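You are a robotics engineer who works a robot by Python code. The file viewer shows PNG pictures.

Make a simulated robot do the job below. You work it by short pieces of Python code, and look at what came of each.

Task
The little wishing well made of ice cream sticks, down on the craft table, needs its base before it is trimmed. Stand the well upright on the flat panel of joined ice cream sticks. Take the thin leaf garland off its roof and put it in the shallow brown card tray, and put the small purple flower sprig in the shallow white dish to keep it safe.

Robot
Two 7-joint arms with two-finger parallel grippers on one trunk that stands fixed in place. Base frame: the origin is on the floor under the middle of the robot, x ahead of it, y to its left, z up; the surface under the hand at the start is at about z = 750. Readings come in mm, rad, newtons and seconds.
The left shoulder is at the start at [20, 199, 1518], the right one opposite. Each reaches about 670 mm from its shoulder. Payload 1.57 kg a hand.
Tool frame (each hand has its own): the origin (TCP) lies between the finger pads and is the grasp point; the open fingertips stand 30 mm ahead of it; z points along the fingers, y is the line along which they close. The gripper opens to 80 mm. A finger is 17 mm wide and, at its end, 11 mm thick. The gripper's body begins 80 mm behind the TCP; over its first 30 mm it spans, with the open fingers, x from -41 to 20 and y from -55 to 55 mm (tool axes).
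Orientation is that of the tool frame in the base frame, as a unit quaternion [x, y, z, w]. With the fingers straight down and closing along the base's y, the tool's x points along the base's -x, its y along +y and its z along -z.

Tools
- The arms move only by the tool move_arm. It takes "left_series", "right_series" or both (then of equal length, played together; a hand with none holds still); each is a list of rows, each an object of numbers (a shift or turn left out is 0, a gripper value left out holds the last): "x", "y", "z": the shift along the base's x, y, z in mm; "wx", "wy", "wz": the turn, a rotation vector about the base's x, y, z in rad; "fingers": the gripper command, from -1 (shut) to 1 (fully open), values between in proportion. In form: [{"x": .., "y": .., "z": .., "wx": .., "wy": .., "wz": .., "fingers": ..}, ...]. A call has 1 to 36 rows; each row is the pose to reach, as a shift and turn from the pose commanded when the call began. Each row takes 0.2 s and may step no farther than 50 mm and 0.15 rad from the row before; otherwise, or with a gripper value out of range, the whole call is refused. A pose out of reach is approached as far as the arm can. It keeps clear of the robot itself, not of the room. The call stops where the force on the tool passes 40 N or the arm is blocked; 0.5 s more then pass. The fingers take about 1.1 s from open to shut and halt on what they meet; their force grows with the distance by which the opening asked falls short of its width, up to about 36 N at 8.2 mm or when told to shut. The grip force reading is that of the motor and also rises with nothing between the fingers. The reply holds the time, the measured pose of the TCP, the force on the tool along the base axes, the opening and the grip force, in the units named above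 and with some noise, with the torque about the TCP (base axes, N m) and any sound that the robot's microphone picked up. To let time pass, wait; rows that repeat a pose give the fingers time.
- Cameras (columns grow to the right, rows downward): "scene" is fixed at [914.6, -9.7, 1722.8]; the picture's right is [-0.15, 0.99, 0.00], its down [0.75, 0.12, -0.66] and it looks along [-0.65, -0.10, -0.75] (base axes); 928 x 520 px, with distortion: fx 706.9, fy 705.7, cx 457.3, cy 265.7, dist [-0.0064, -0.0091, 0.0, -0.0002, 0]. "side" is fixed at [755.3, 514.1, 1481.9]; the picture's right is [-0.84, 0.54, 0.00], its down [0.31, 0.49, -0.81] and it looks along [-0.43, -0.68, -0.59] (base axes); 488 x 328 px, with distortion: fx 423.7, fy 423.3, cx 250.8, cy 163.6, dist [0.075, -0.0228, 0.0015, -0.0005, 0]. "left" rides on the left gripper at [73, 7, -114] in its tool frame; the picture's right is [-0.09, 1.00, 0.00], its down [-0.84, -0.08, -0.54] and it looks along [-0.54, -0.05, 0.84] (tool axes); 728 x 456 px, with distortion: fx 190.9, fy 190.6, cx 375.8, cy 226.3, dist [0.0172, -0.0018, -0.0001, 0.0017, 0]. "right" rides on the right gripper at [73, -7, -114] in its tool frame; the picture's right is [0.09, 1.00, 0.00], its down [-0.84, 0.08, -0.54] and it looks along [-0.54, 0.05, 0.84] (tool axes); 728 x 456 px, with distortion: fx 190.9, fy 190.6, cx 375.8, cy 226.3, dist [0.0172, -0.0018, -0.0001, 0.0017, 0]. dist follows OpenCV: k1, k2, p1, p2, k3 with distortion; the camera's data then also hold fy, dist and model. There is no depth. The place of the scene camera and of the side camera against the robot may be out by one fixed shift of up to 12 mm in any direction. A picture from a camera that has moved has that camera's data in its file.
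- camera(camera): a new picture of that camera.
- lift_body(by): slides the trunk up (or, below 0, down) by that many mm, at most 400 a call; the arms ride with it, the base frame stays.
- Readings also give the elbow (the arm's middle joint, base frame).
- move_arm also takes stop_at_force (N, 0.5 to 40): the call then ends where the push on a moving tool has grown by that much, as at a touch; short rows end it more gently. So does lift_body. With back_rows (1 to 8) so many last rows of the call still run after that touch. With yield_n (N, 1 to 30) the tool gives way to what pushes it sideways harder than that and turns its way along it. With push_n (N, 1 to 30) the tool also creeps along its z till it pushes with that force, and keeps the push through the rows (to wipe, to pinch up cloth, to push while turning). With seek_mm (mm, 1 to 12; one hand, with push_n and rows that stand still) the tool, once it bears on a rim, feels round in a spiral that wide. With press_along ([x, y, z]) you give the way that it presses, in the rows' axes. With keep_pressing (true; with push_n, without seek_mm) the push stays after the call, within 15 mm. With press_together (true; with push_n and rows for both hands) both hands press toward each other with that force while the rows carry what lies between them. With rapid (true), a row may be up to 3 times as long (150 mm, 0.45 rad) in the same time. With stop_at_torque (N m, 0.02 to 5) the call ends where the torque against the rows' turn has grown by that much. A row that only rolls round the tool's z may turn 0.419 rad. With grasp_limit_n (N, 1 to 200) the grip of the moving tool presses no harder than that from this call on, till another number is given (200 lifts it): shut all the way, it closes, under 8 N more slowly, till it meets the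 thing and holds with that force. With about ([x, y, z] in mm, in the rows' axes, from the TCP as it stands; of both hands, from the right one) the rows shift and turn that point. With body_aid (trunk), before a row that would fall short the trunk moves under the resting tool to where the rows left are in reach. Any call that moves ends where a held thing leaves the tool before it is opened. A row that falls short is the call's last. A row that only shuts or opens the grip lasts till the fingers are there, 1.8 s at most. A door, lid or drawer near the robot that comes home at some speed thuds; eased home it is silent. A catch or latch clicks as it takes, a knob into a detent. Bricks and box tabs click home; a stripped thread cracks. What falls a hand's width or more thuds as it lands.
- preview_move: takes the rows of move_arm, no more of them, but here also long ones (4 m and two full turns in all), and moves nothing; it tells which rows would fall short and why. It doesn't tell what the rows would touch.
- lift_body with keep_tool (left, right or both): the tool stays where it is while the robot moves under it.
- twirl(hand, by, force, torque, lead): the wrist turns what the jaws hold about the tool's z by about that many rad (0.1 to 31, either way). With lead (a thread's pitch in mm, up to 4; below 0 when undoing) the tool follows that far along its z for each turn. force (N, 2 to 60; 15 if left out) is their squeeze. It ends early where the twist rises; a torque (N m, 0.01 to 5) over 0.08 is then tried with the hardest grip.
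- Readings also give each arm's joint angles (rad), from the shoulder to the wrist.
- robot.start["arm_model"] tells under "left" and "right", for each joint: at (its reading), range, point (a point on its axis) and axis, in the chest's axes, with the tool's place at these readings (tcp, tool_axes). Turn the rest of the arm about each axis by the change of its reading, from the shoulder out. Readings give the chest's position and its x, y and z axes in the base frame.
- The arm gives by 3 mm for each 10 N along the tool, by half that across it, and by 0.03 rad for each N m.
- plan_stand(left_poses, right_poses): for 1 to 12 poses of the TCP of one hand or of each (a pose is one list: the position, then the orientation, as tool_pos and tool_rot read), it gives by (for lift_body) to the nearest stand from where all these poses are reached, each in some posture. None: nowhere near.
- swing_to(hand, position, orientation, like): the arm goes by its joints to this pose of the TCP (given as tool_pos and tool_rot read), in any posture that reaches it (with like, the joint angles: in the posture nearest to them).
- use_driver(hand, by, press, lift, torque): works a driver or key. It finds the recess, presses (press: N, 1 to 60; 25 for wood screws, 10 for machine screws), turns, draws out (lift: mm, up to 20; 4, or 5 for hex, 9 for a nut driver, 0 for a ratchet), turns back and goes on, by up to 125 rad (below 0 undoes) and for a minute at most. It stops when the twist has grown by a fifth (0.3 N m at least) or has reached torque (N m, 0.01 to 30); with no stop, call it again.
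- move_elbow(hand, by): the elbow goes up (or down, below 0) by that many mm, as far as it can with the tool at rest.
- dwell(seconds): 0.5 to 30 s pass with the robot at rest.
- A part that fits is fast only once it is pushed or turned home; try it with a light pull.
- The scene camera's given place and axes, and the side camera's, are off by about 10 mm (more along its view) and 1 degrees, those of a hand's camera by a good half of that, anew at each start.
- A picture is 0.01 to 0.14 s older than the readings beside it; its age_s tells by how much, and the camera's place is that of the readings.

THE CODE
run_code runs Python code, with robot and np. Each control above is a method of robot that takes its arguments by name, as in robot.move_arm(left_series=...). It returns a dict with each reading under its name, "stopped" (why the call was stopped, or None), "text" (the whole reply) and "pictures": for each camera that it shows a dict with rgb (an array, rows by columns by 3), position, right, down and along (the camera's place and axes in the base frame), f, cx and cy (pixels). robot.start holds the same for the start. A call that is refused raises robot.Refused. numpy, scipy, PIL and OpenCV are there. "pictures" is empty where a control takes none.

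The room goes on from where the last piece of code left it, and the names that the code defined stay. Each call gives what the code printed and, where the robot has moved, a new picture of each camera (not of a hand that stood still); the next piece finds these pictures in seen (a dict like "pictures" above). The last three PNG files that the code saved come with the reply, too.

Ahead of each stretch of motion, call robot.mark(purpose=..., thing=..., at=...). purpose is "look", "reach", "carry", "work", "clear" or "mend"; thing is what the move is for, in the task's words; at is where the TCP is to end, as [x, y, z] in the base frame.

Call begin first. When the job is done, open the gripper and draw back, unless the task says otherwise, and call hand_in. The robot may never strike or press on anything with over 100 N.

Request:
begin()

```text
The code runs in /workdir/runs/start0.
time: 0.0
left_tool_pos: [397.3, 295.7, 1163.5]
left_tool_rot: [0.0, 1.0, 0.0, 0.0]
left_contact_force: [0.3, 0.5, 1.1]
left_torque: [-0.02, -0.01, -0.04]
left_opening: 80.0
left_finger_force: 0.1
left_joint angles: [0.785, 0.634, -0.705, 1.147, 0.89, -1.58, 0.236]
left_elbow: [177.4, 323.3, 1387.4]
right_tool_pos: [218.9, -270.8, 1110.1]
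right_tool_rot: [-0.001, 1.0, 0.0, 0.001]
right_contact_force: [-0.6, 0.1, 0.1]
right_torque: [0.01, 0.02, 0.0]
right_opening: 79.9
right_finger_force: 0.0
right_joint angles: [-0.14, 0.812, -0.309, 2.021, 0.696, -1.552, 0.527]
right_elbow: [21.5, -366.5, 1343.2]
trunk travel left (down, up): [-893.0, 347.0]
chest position: [-0.2, 0.5, 1517.5]
chest axes: [[1.0, 0.0, 0.0], [0.0, 1.0, 0.0], [0.0, 0.0, 1.0]]
at 0 s; pictures: scene, right, left, side
```

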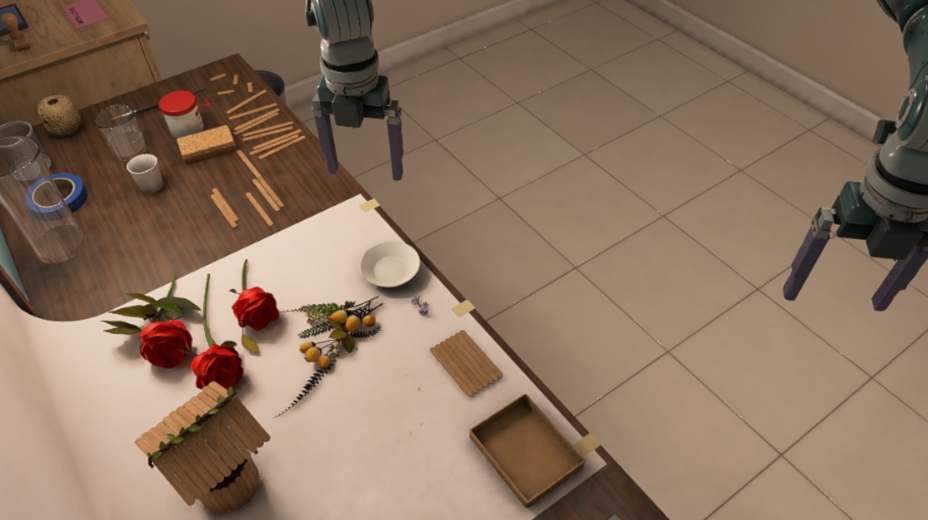

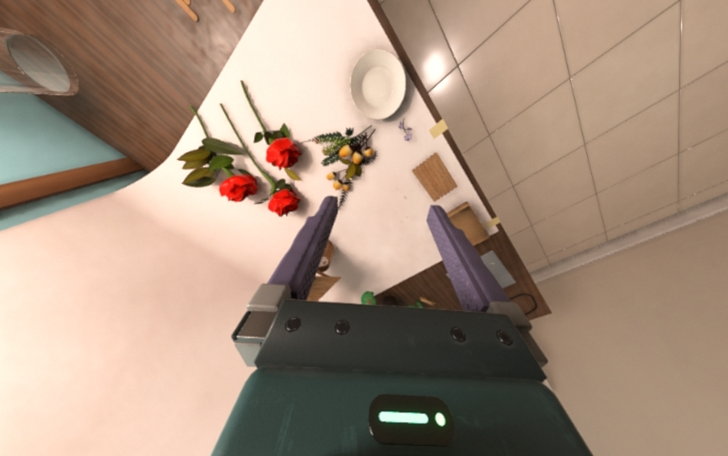

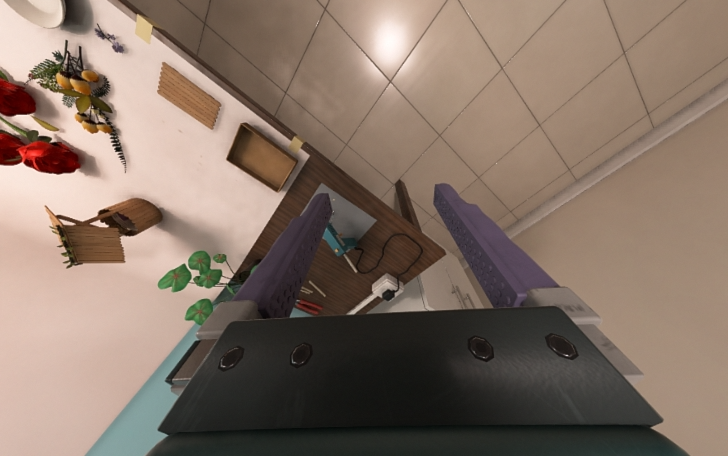

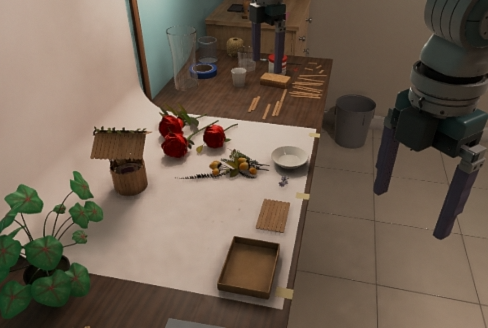

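```python
import cv2, os
from PIL import Image
print(robot.start.keys())
P0=robot.start['pictures']
for k,v in P0.items():
    print(k,{kk:(vv if kk!='rgb' else vv.shape) for kk,vv in v.items()})
print(robot.start['arm_model'])
def crop(p,x0,y0,x1,y1,s,name,grid=0):
    im=cv2.resize(np.ascontiguousarray(p['rgb'][y0:y1,x0:x1]),None,fx=s,fy=s,interpolation=cv2.INTER_CUBIC)
    if grid:
        for x in range((x0//grid+1)*grid,x1,grid):
            X=int((x-x0+0.5)*s); cv2.line(im,(X,0),(X,8),(0,255,255),1); cv2.putText(im,str(x),(X-12,20),0,0.4,(0,255,255),1)
        for y in range((y0//grid+1)*grid,y1,grid):
            Y=int((y-y0+0.5)*s); cv2.line(im,(0,Y),(8,Y),(0,255,255),1); cv2.putText(im,str(y),(10,Y+4),0,0.4,(0,255,255),1)
    Image.fromarray(im).save(name)
crop(P0['scene'],110,360,300,520,6,'a.png',10)
crop(P0['side'],70,110,170,210,9,'b.png',10)
crop(P0['left'],30,180,180,285,7,'c.png',10)
```

```text
dict_keys(['stopped', 'text', 'time', 'left_tool_pos', 'left_tool_rot', 'left_contact_force', 'left_torque', 'left_opening', 'left_finger_force', 'left_joint angles', 'left_elbow', 'right_tool_pos', 'right_tool_rot', 'right_contact_force', 'right_torque', 'right_opening', 'right_finger_force', 'right_joint angles', 'right_elbow', 'trunk travel left (down, up)', 'chest position', 'chest axes', 'pictures', 'arm_model'])
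scene {'position': array([ 914.6,   -9.7, 1722.8]), 'right': array([-0.1532,  0.9882,  0.    ]), 'down': array([ 0.7455,  0.1155, -0.6565]), 'along': array([-0.6487, -0.1005, -0.7544]), 'f': 706.9, 'cx': 457.3, 'cy': 265.7, 'fy': 705.7, 'dist': array([-0.0064, -0.0091,  0.    , -0.0002,  0.    ]), 'model': 'radial', 'age_s': 0.024, 'rgb': (520, 928, 3)}
right {'position': array([ 146.7, -277.9, 1225. ]), 'right': array([-0.0947,  0.9955, -0.002 ]), 'down': array([0.8368, 0.0807, 0.5416]), 'along': array([ 0.5393,  0.0497, -0.8406]), 'f': 190.9, 'cx': 375.8, 'cy': 226.3, 'fy': 190.6, 'dist': array([ 0.0172, -0.0018, -0.0001,  0.0017,  0.    ]), 'model': 'radial', 'age_s': 0.05, 'rgb': (456, 728, 3)}
left {'position': array([ 324.6,  301.4, 1278.2]), 'right': array([ 0.0935,  0.9957, -0.    ]), 'down': array([ 0.8369, -0.0786,  0.5417]), 'along': array([ 0.5393, -0.0507, -0.8406]), 'f': 190.9, 'cx': 375.8, 'cy': 226.3, 'fy': 190.6, 'dist': array([ 0.0172, -0.0018, -0.0001,  0.0017,  0.    ]), 'model': 'radial', 'age_s': 0.05, 'rgb': (456, 728, 3)}
side {'position': array([ 755.3,  514.1, 1481.9]), 'right': array([-0.8443,  0.5359,  0.    ]), 'down': array([ 0.3138,  0.4944, -0.8106]), 'along': array([-0.4344, -0.6844, -0.5856]), 'f': 423.7, 'cx': 250.8, 'cy': 163.6, 'fy': 423.3, 'dist': array([ 0.075 , -0.0228,  0.0015, -0.0005,  0.    ]), 'model': 'radial', 'age_s': 0.051, 'rgb': (328, 488, 3)}
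{'left': {'at': [0.78487, 0.63338, -0.70529, 1.14668, 0.88994, -1.57917, 0.23492], 'range': [[-1.15192, 2.96706], [-0.40143, 2.56563], [-2.56563, 2.56563], [0.03491, 2.51327], [-2.86234, 2.86234], [-2.00713, 2.00713], [-3.00197, 3.00197]], 'point': [[20.0, 137.8, 0.0], [20.0, 198.9, 0.0], [60.9, 241.4, -40.9], [177.5, 326.8, -129.4], [251.1, 330.2, -145.3], [397.1, 295.2, -144.1], [397.1, 295.2, -199.1]], 'axis': [[0.0, -1.0, 0.0], [0.7075, 0.0, 0.7067], [-0.5696, -0.5919, 0.5702], [-0.1401, -0.6137, -0.777], [-0.9725, 0.2327, -0.0084], [-0.2327, -0.9726, 0.0], [0.0, 0.0, 1.0]], 'slides': [False, False, False, False, False, False, False], 'tcp': [397.1, 295.2, -354.1], 'tool_axes': [[-1.0, -0.0001, 0.0], [-0.0001, 1.0, 0.0], [0.0, 0.0, -1.0]]}, 'right': {'at': [-0.13998, 0.81193, -0.30857, 2.02074, 0.69691, -1.55125, 0.52674], 'range': [[-1.15192, 2.96706], [-0.40143, 2.56563], [-2.56563, 2.56563], [0.03491, 2.51327], [-2.86234, 2.86234], [-2.00713, 2.00713], [-3.00197, 3.00197]], 'point': [[20.0, -137.8, 0.0], [20.0, -198.9, 0.0], [13.1, -251.0, -48.9], [20.9, -367.0, -172.2], [90.1, -346.2, -193.7], [219.8, -270.5, -196.7], [219.8, -270.6, -251.7]], 'axis': [[0.0, -1.0, 0.0], [-0.9902, 0.0, 0.1396], [-0.096, -0.7257, -0.6813], [0.3973, -0.6555, 0.6422], [0.8636, 0.5038, -0.02], [0.5039, -0.8638, 0.0007], [0.0, -0.0008, -1.0]], 'slides': [False, False, False, False, False, False, False], 'tcp': [219.8, -270.7, -406.7], 'tool_axes': [[-1.0, -0.0014, 0.0], [-0.0014, 1.0, -0.0008], [0.0, -0.0008, -1.0]]}}
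at 0 s; pictures: a.png, b.png, c.png
```

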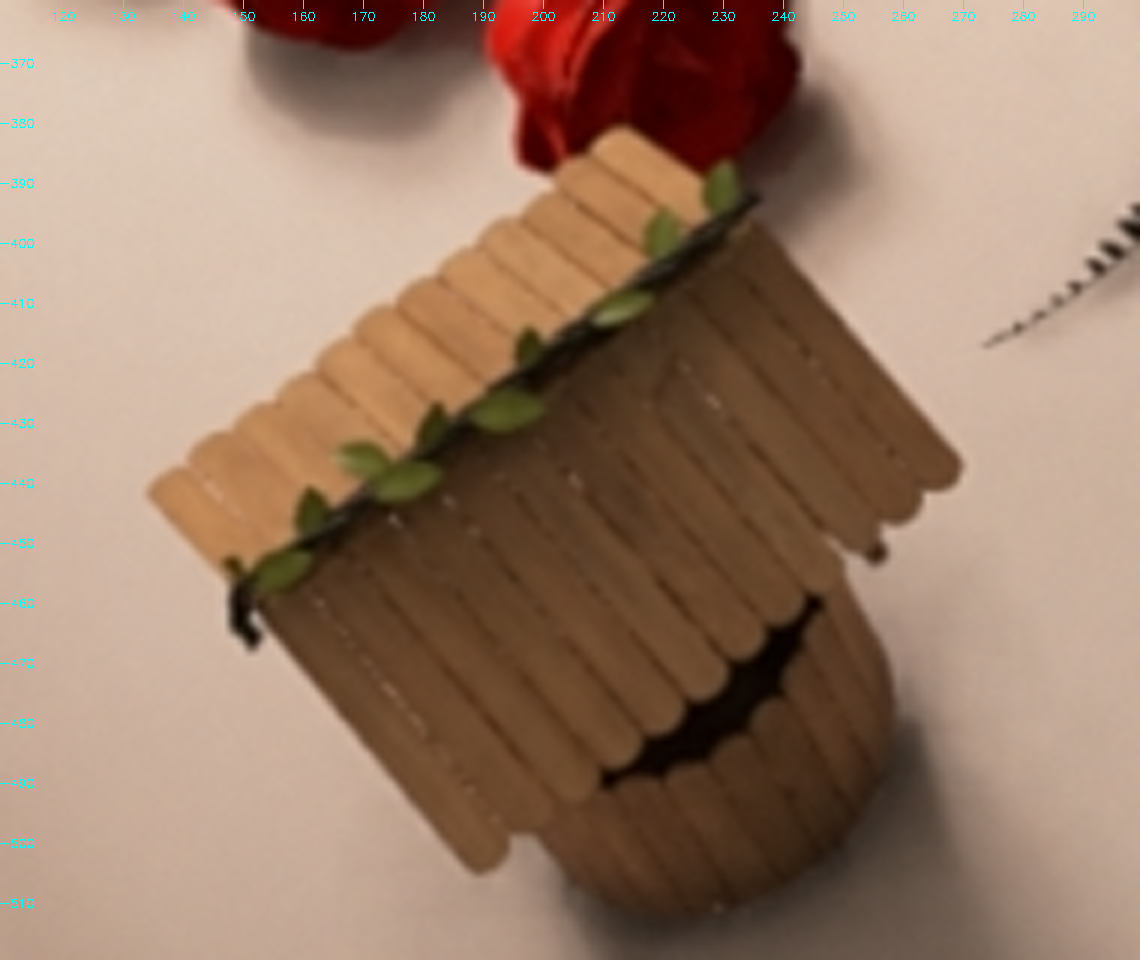

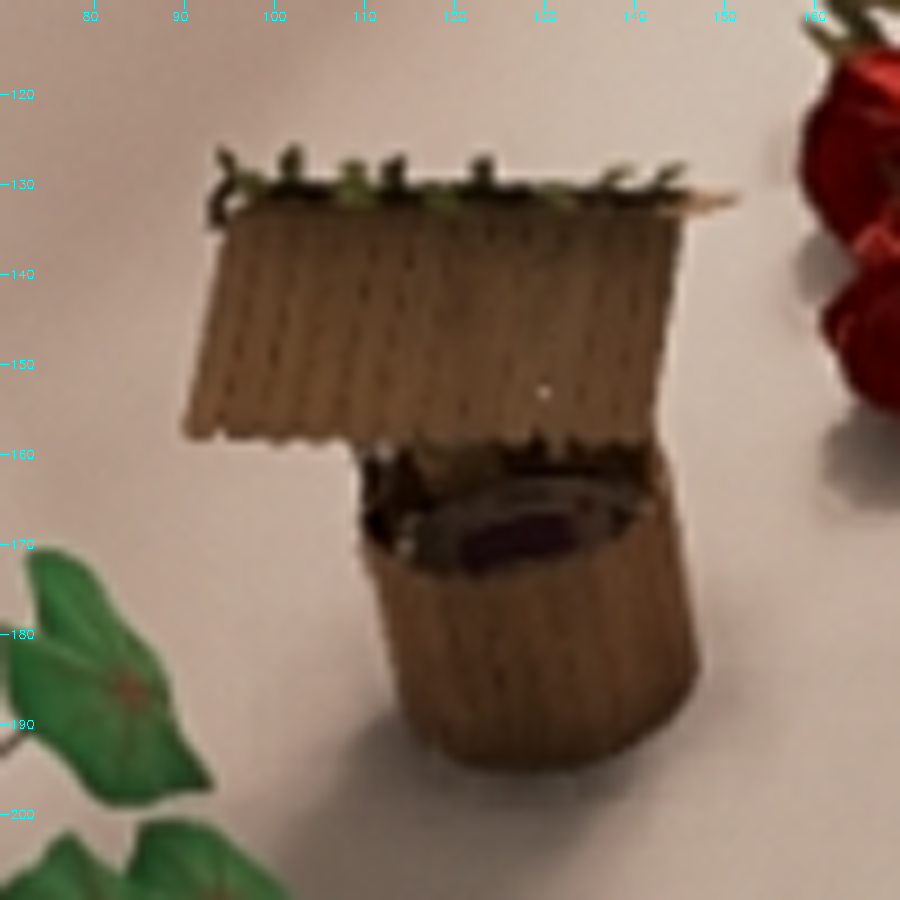

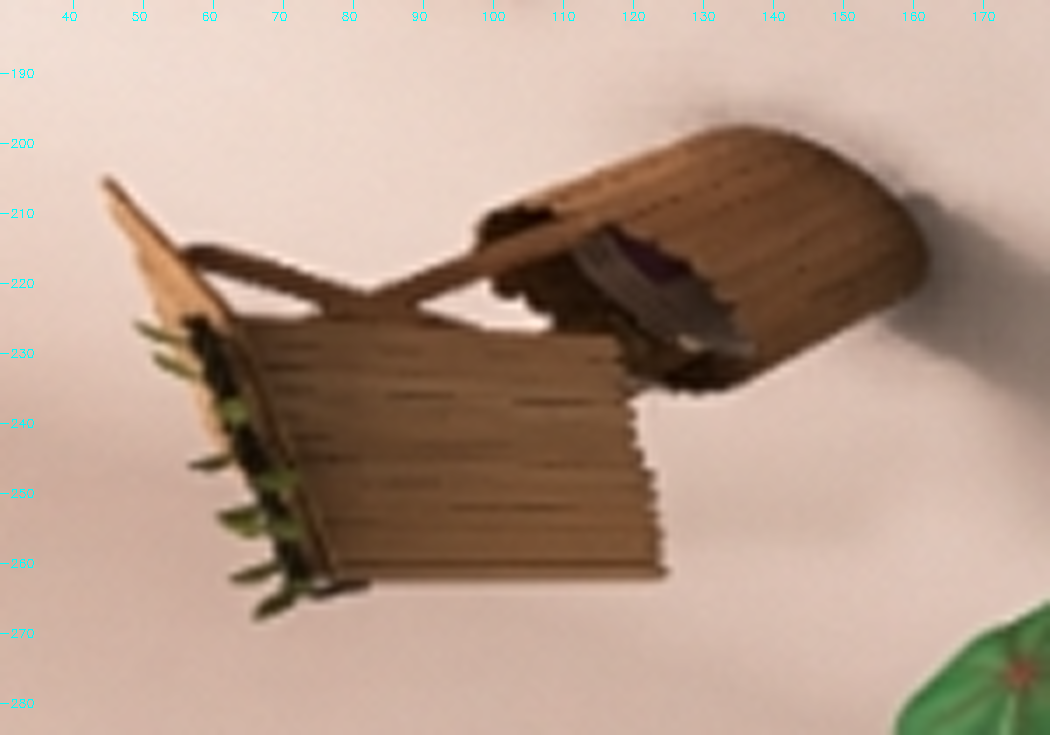

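```python
crop(P0['scene'],340,180,620,520,3,'a.png',20)
crop(P0['side'],200,120,330,310,6,'b.png',10)
crop(P0['left'],80,0,320,200,5,'c.png',20)
```

```text
at 0 s; pictures: a.png, b.png, c.png
```

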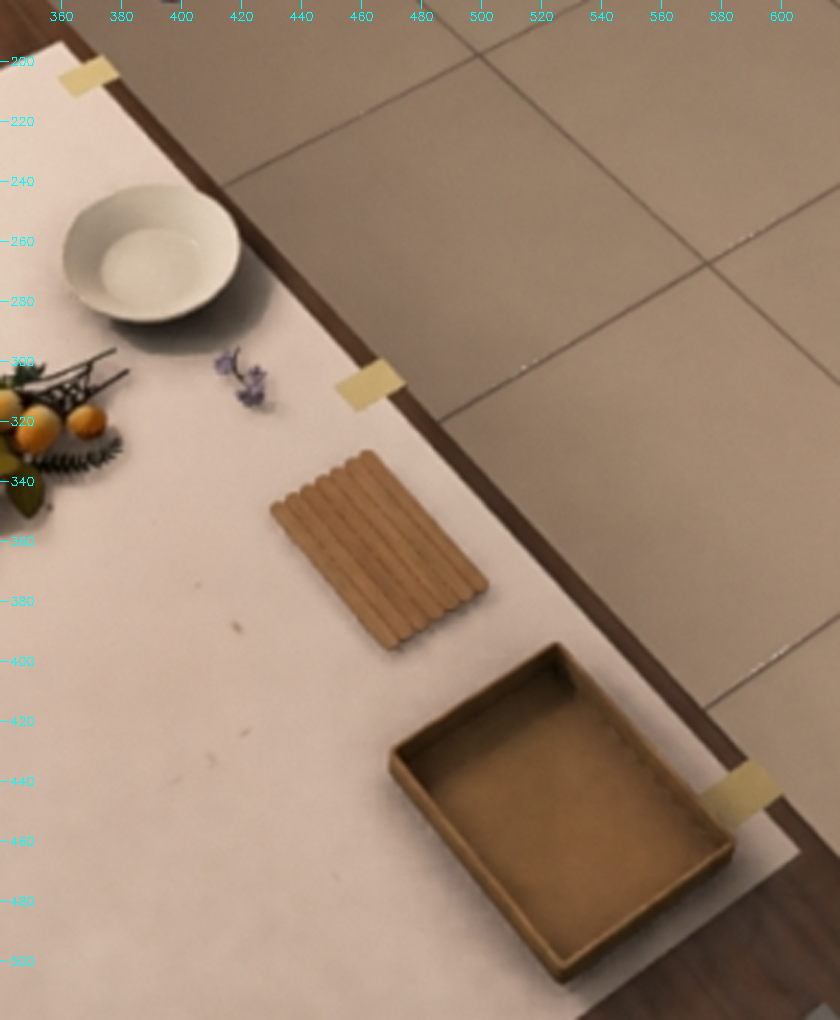

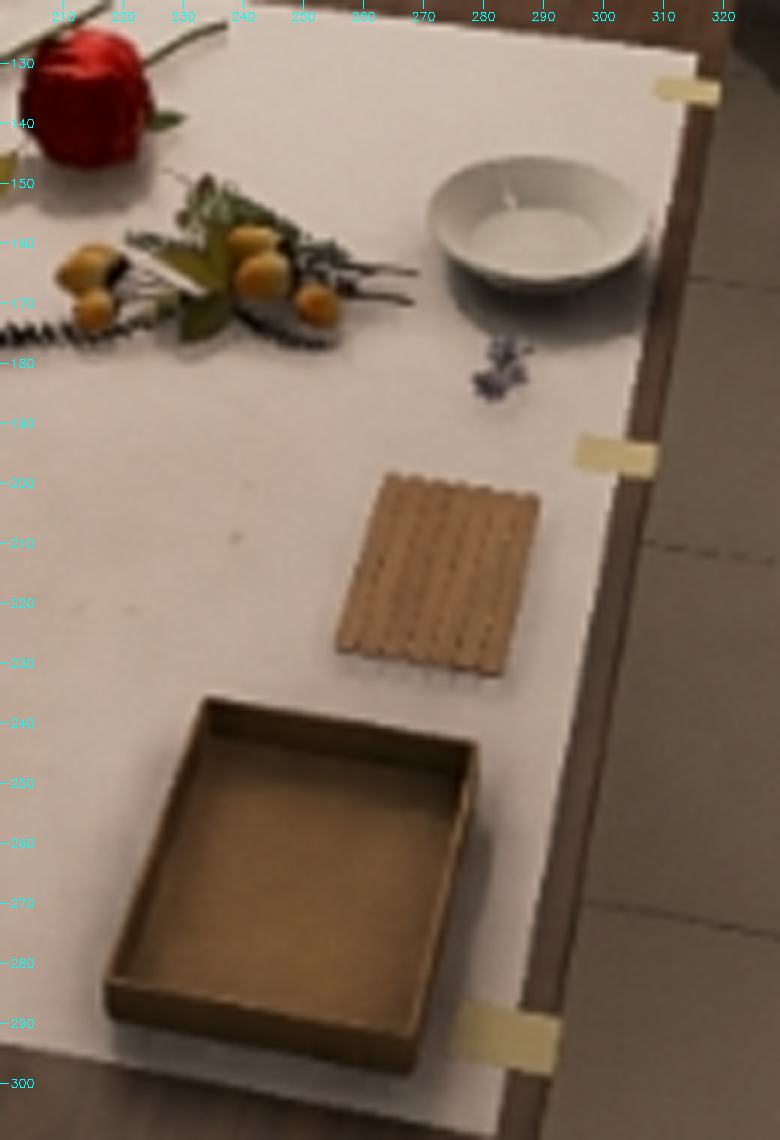

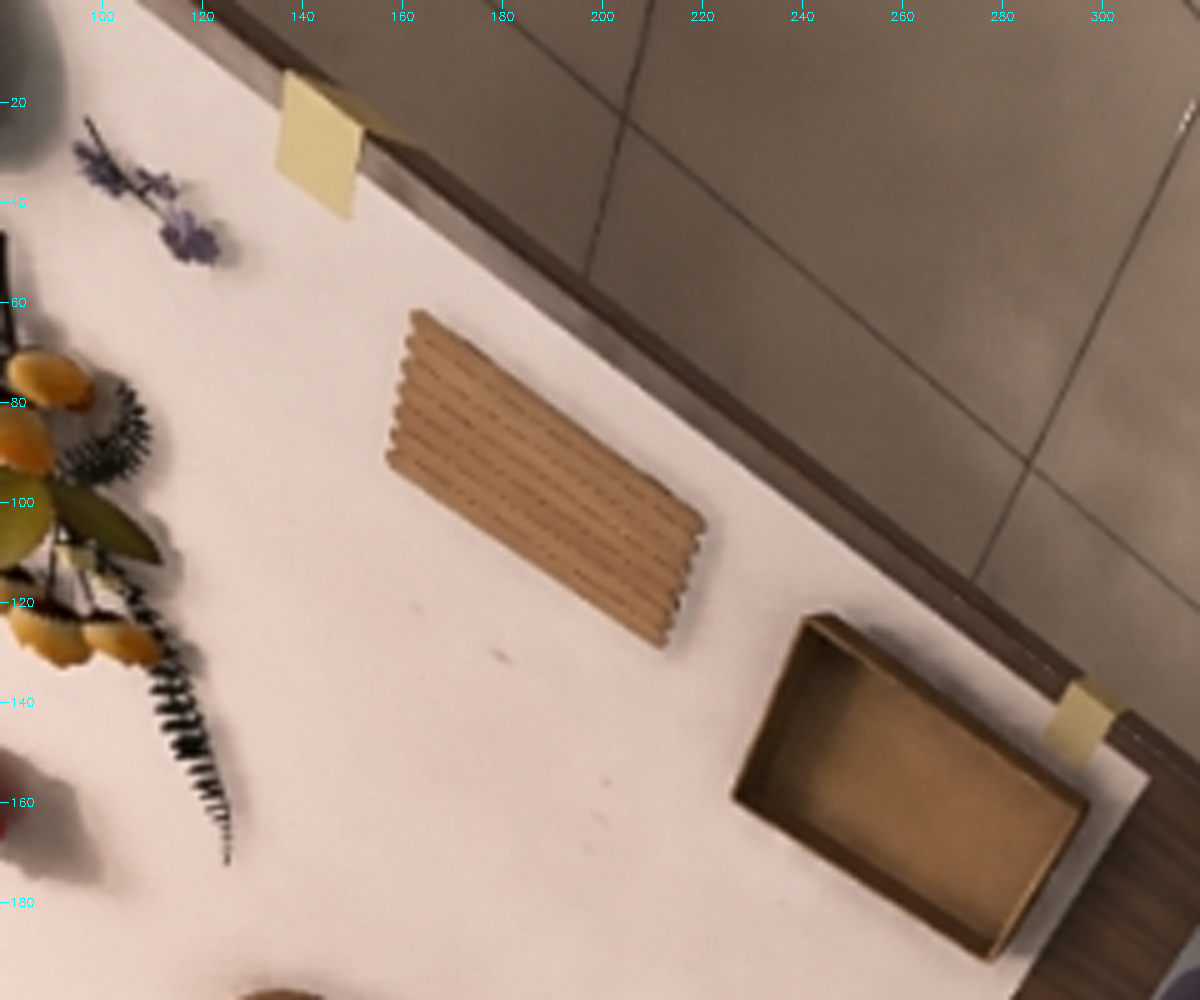

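```python
crop(P0['right'],330,30,520,260,5,'a.png',10)
crop(P0['right'],280,220,370,310,10,'b.png',10)
crop(P0['scene'],400,285,445,325,20,'c.png',5)
```

```text
at 0 s; pictures: a.png, b.png, c.png
```

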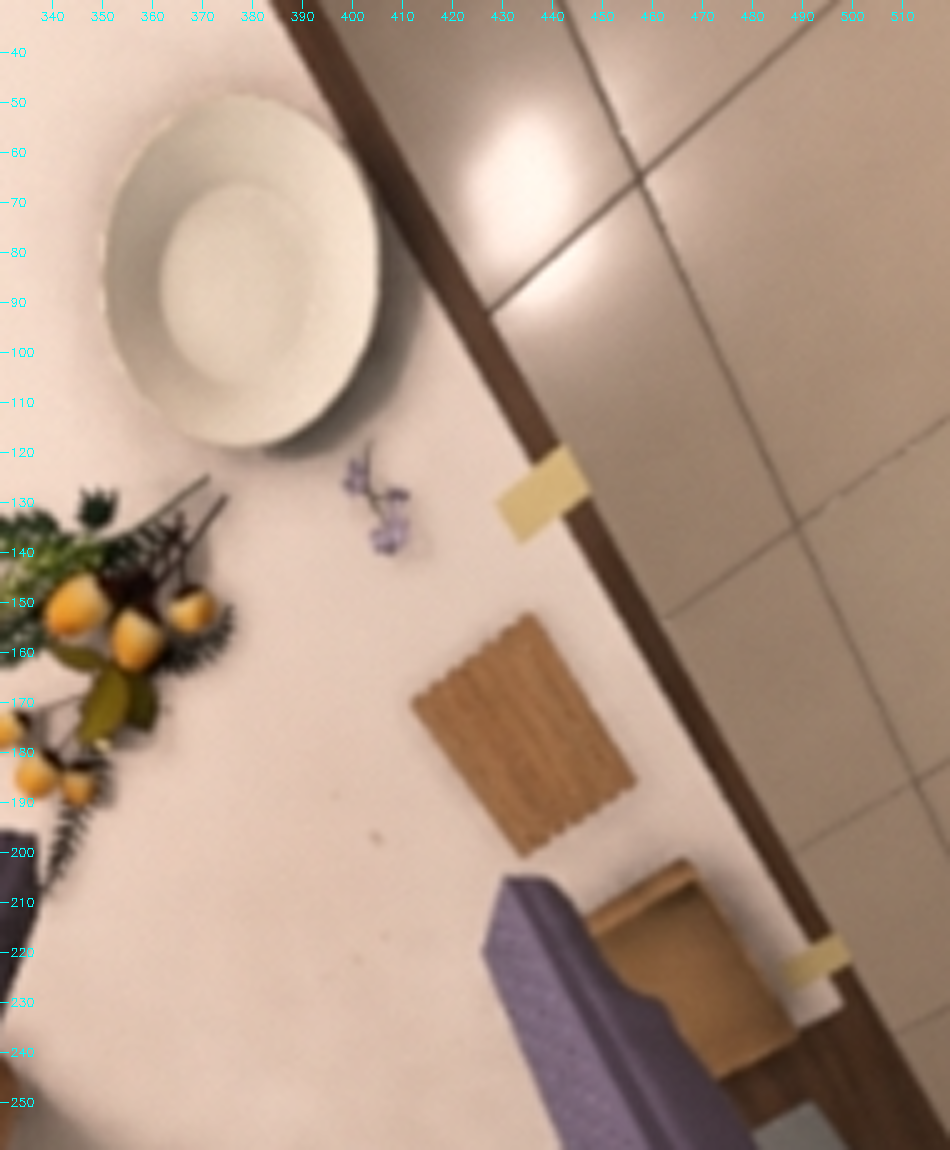

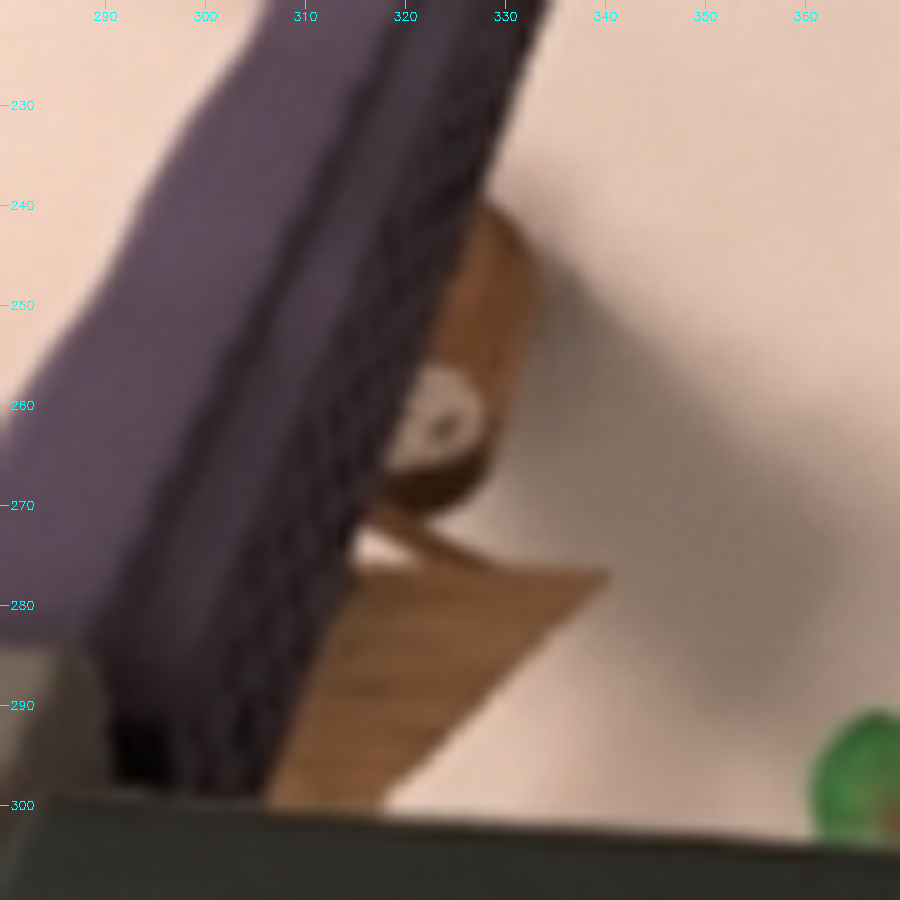

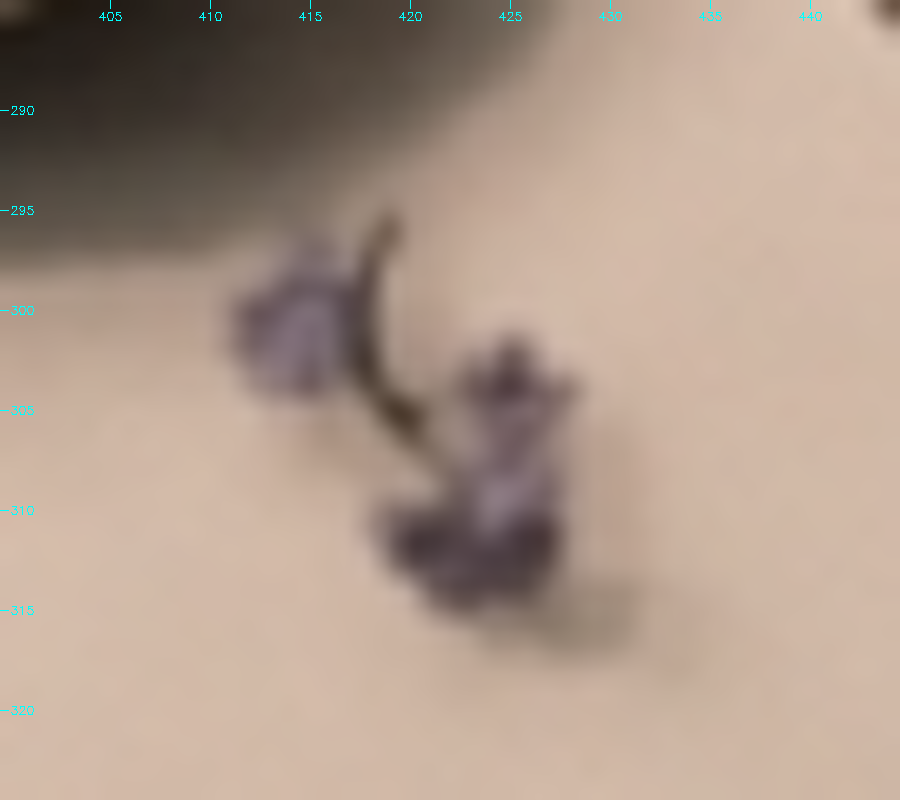

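```python
crop(P0['scene'],400,290,620,520,5,'a.png',10)
crop(P0['scene'],300,90,420,190,8,'b.png',10)
crop(P0['scene'],770,200,928,320,7,'c.png',10)
```

```text
at 0 s; pictures: a.png, b.png, c.png
```

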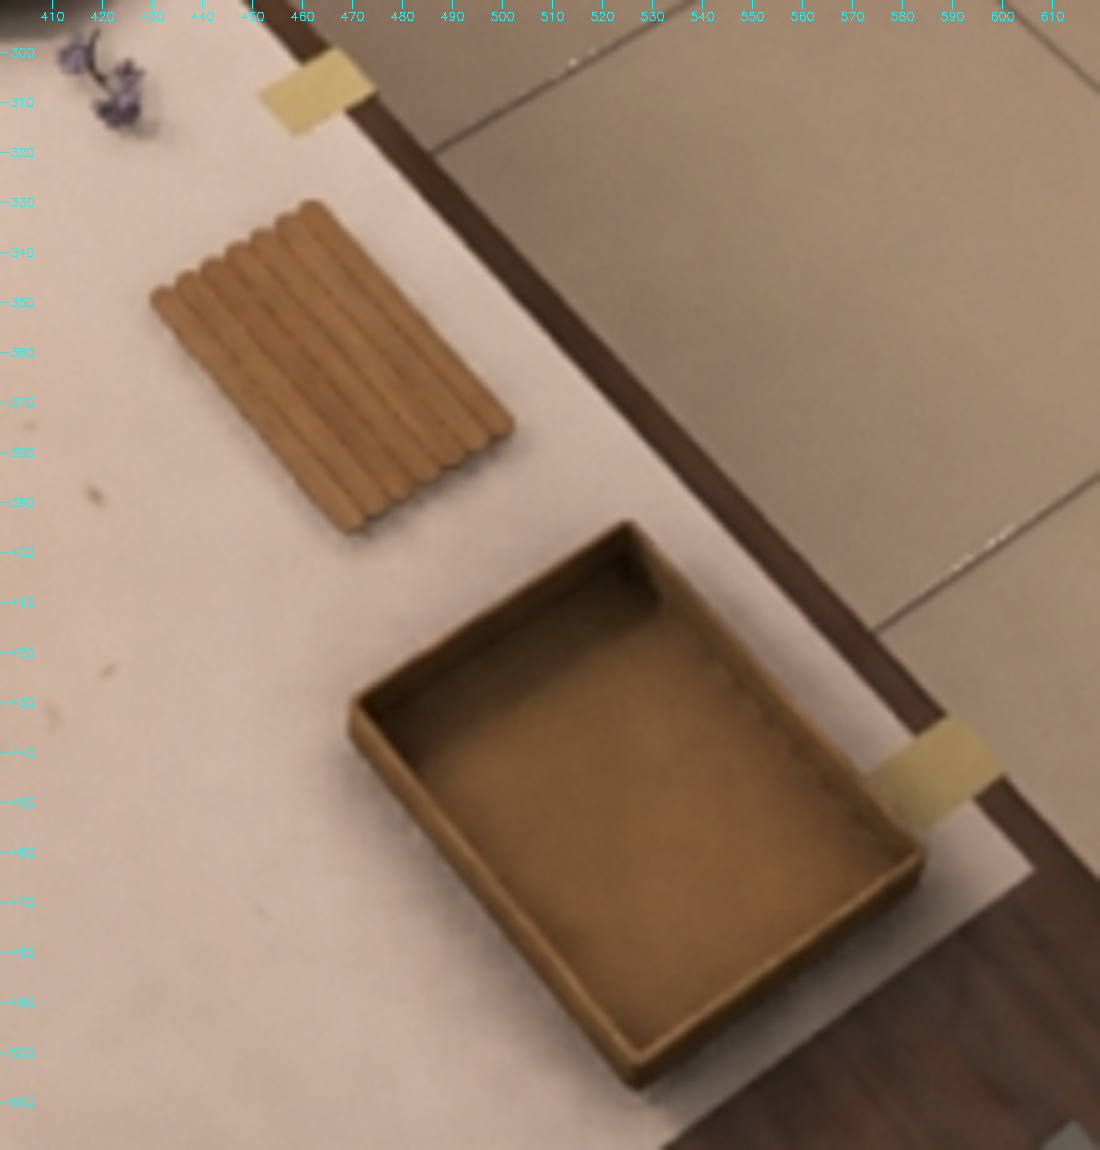

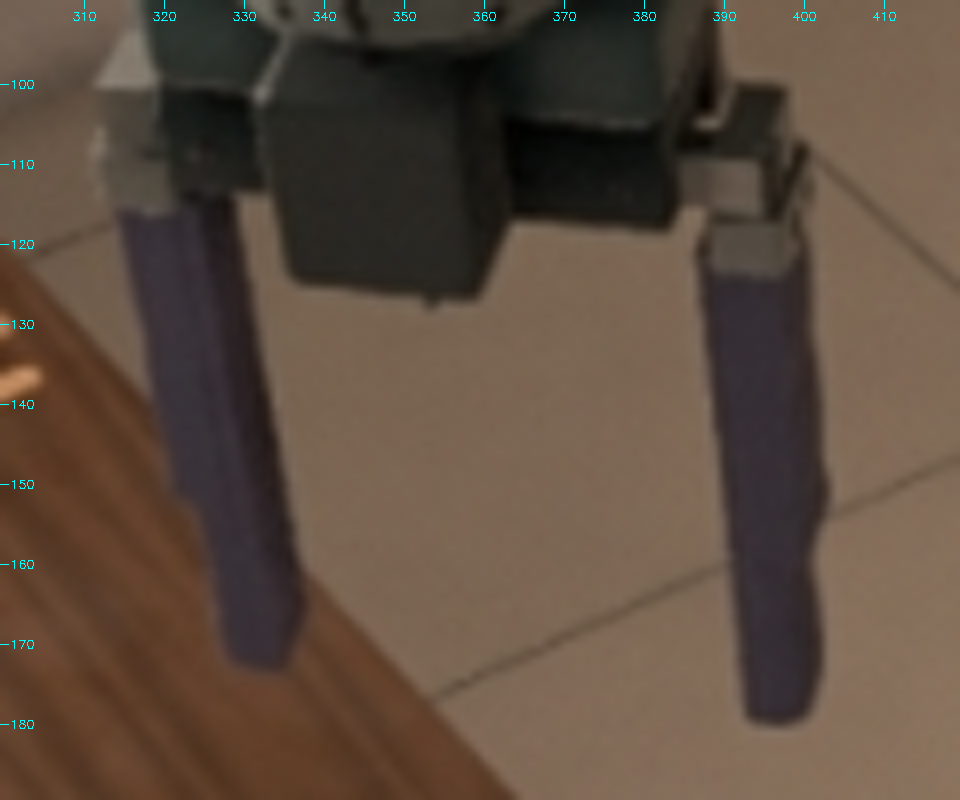

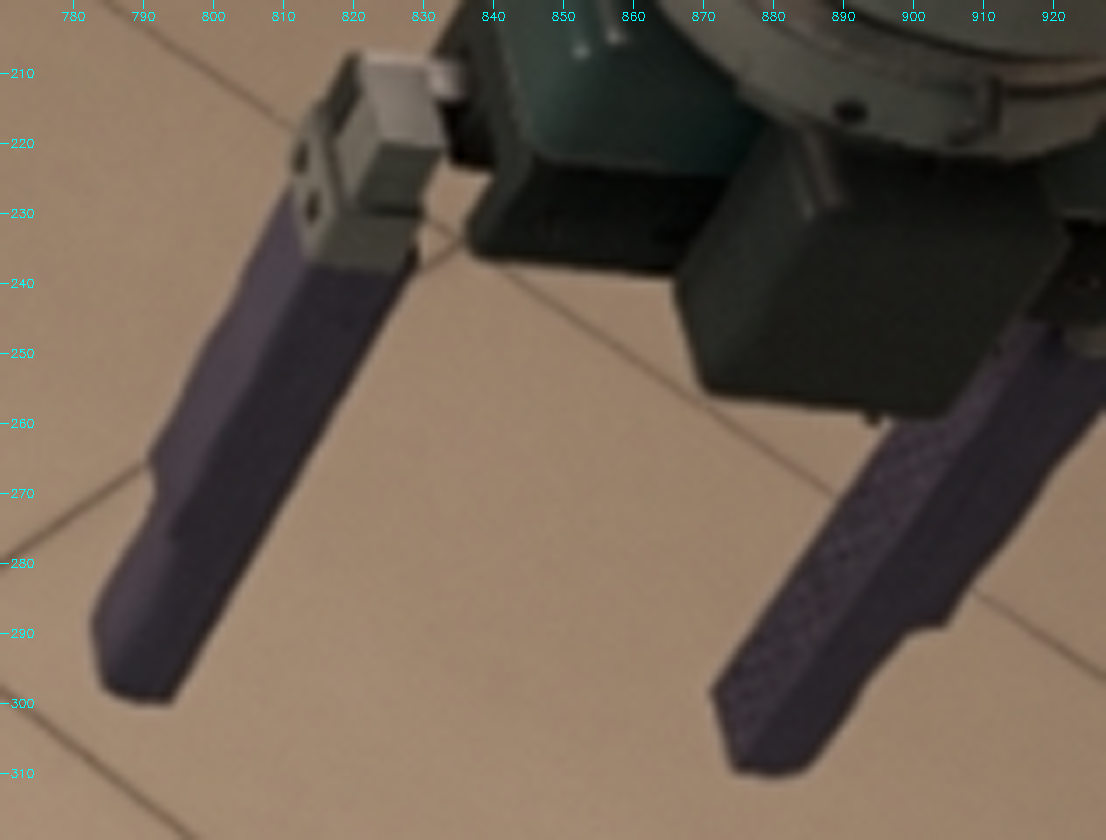

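```python
crop(P0['side'],360,130,488,250,8,'a.png',10)
crop(P0['side'],235,10,305,90,11,'b.png',10)
crop(P0['side'],0,0,488,328,2,'c.png',50)
```

```text
at 0 s; pictures: a.png, b.png, c.png
```

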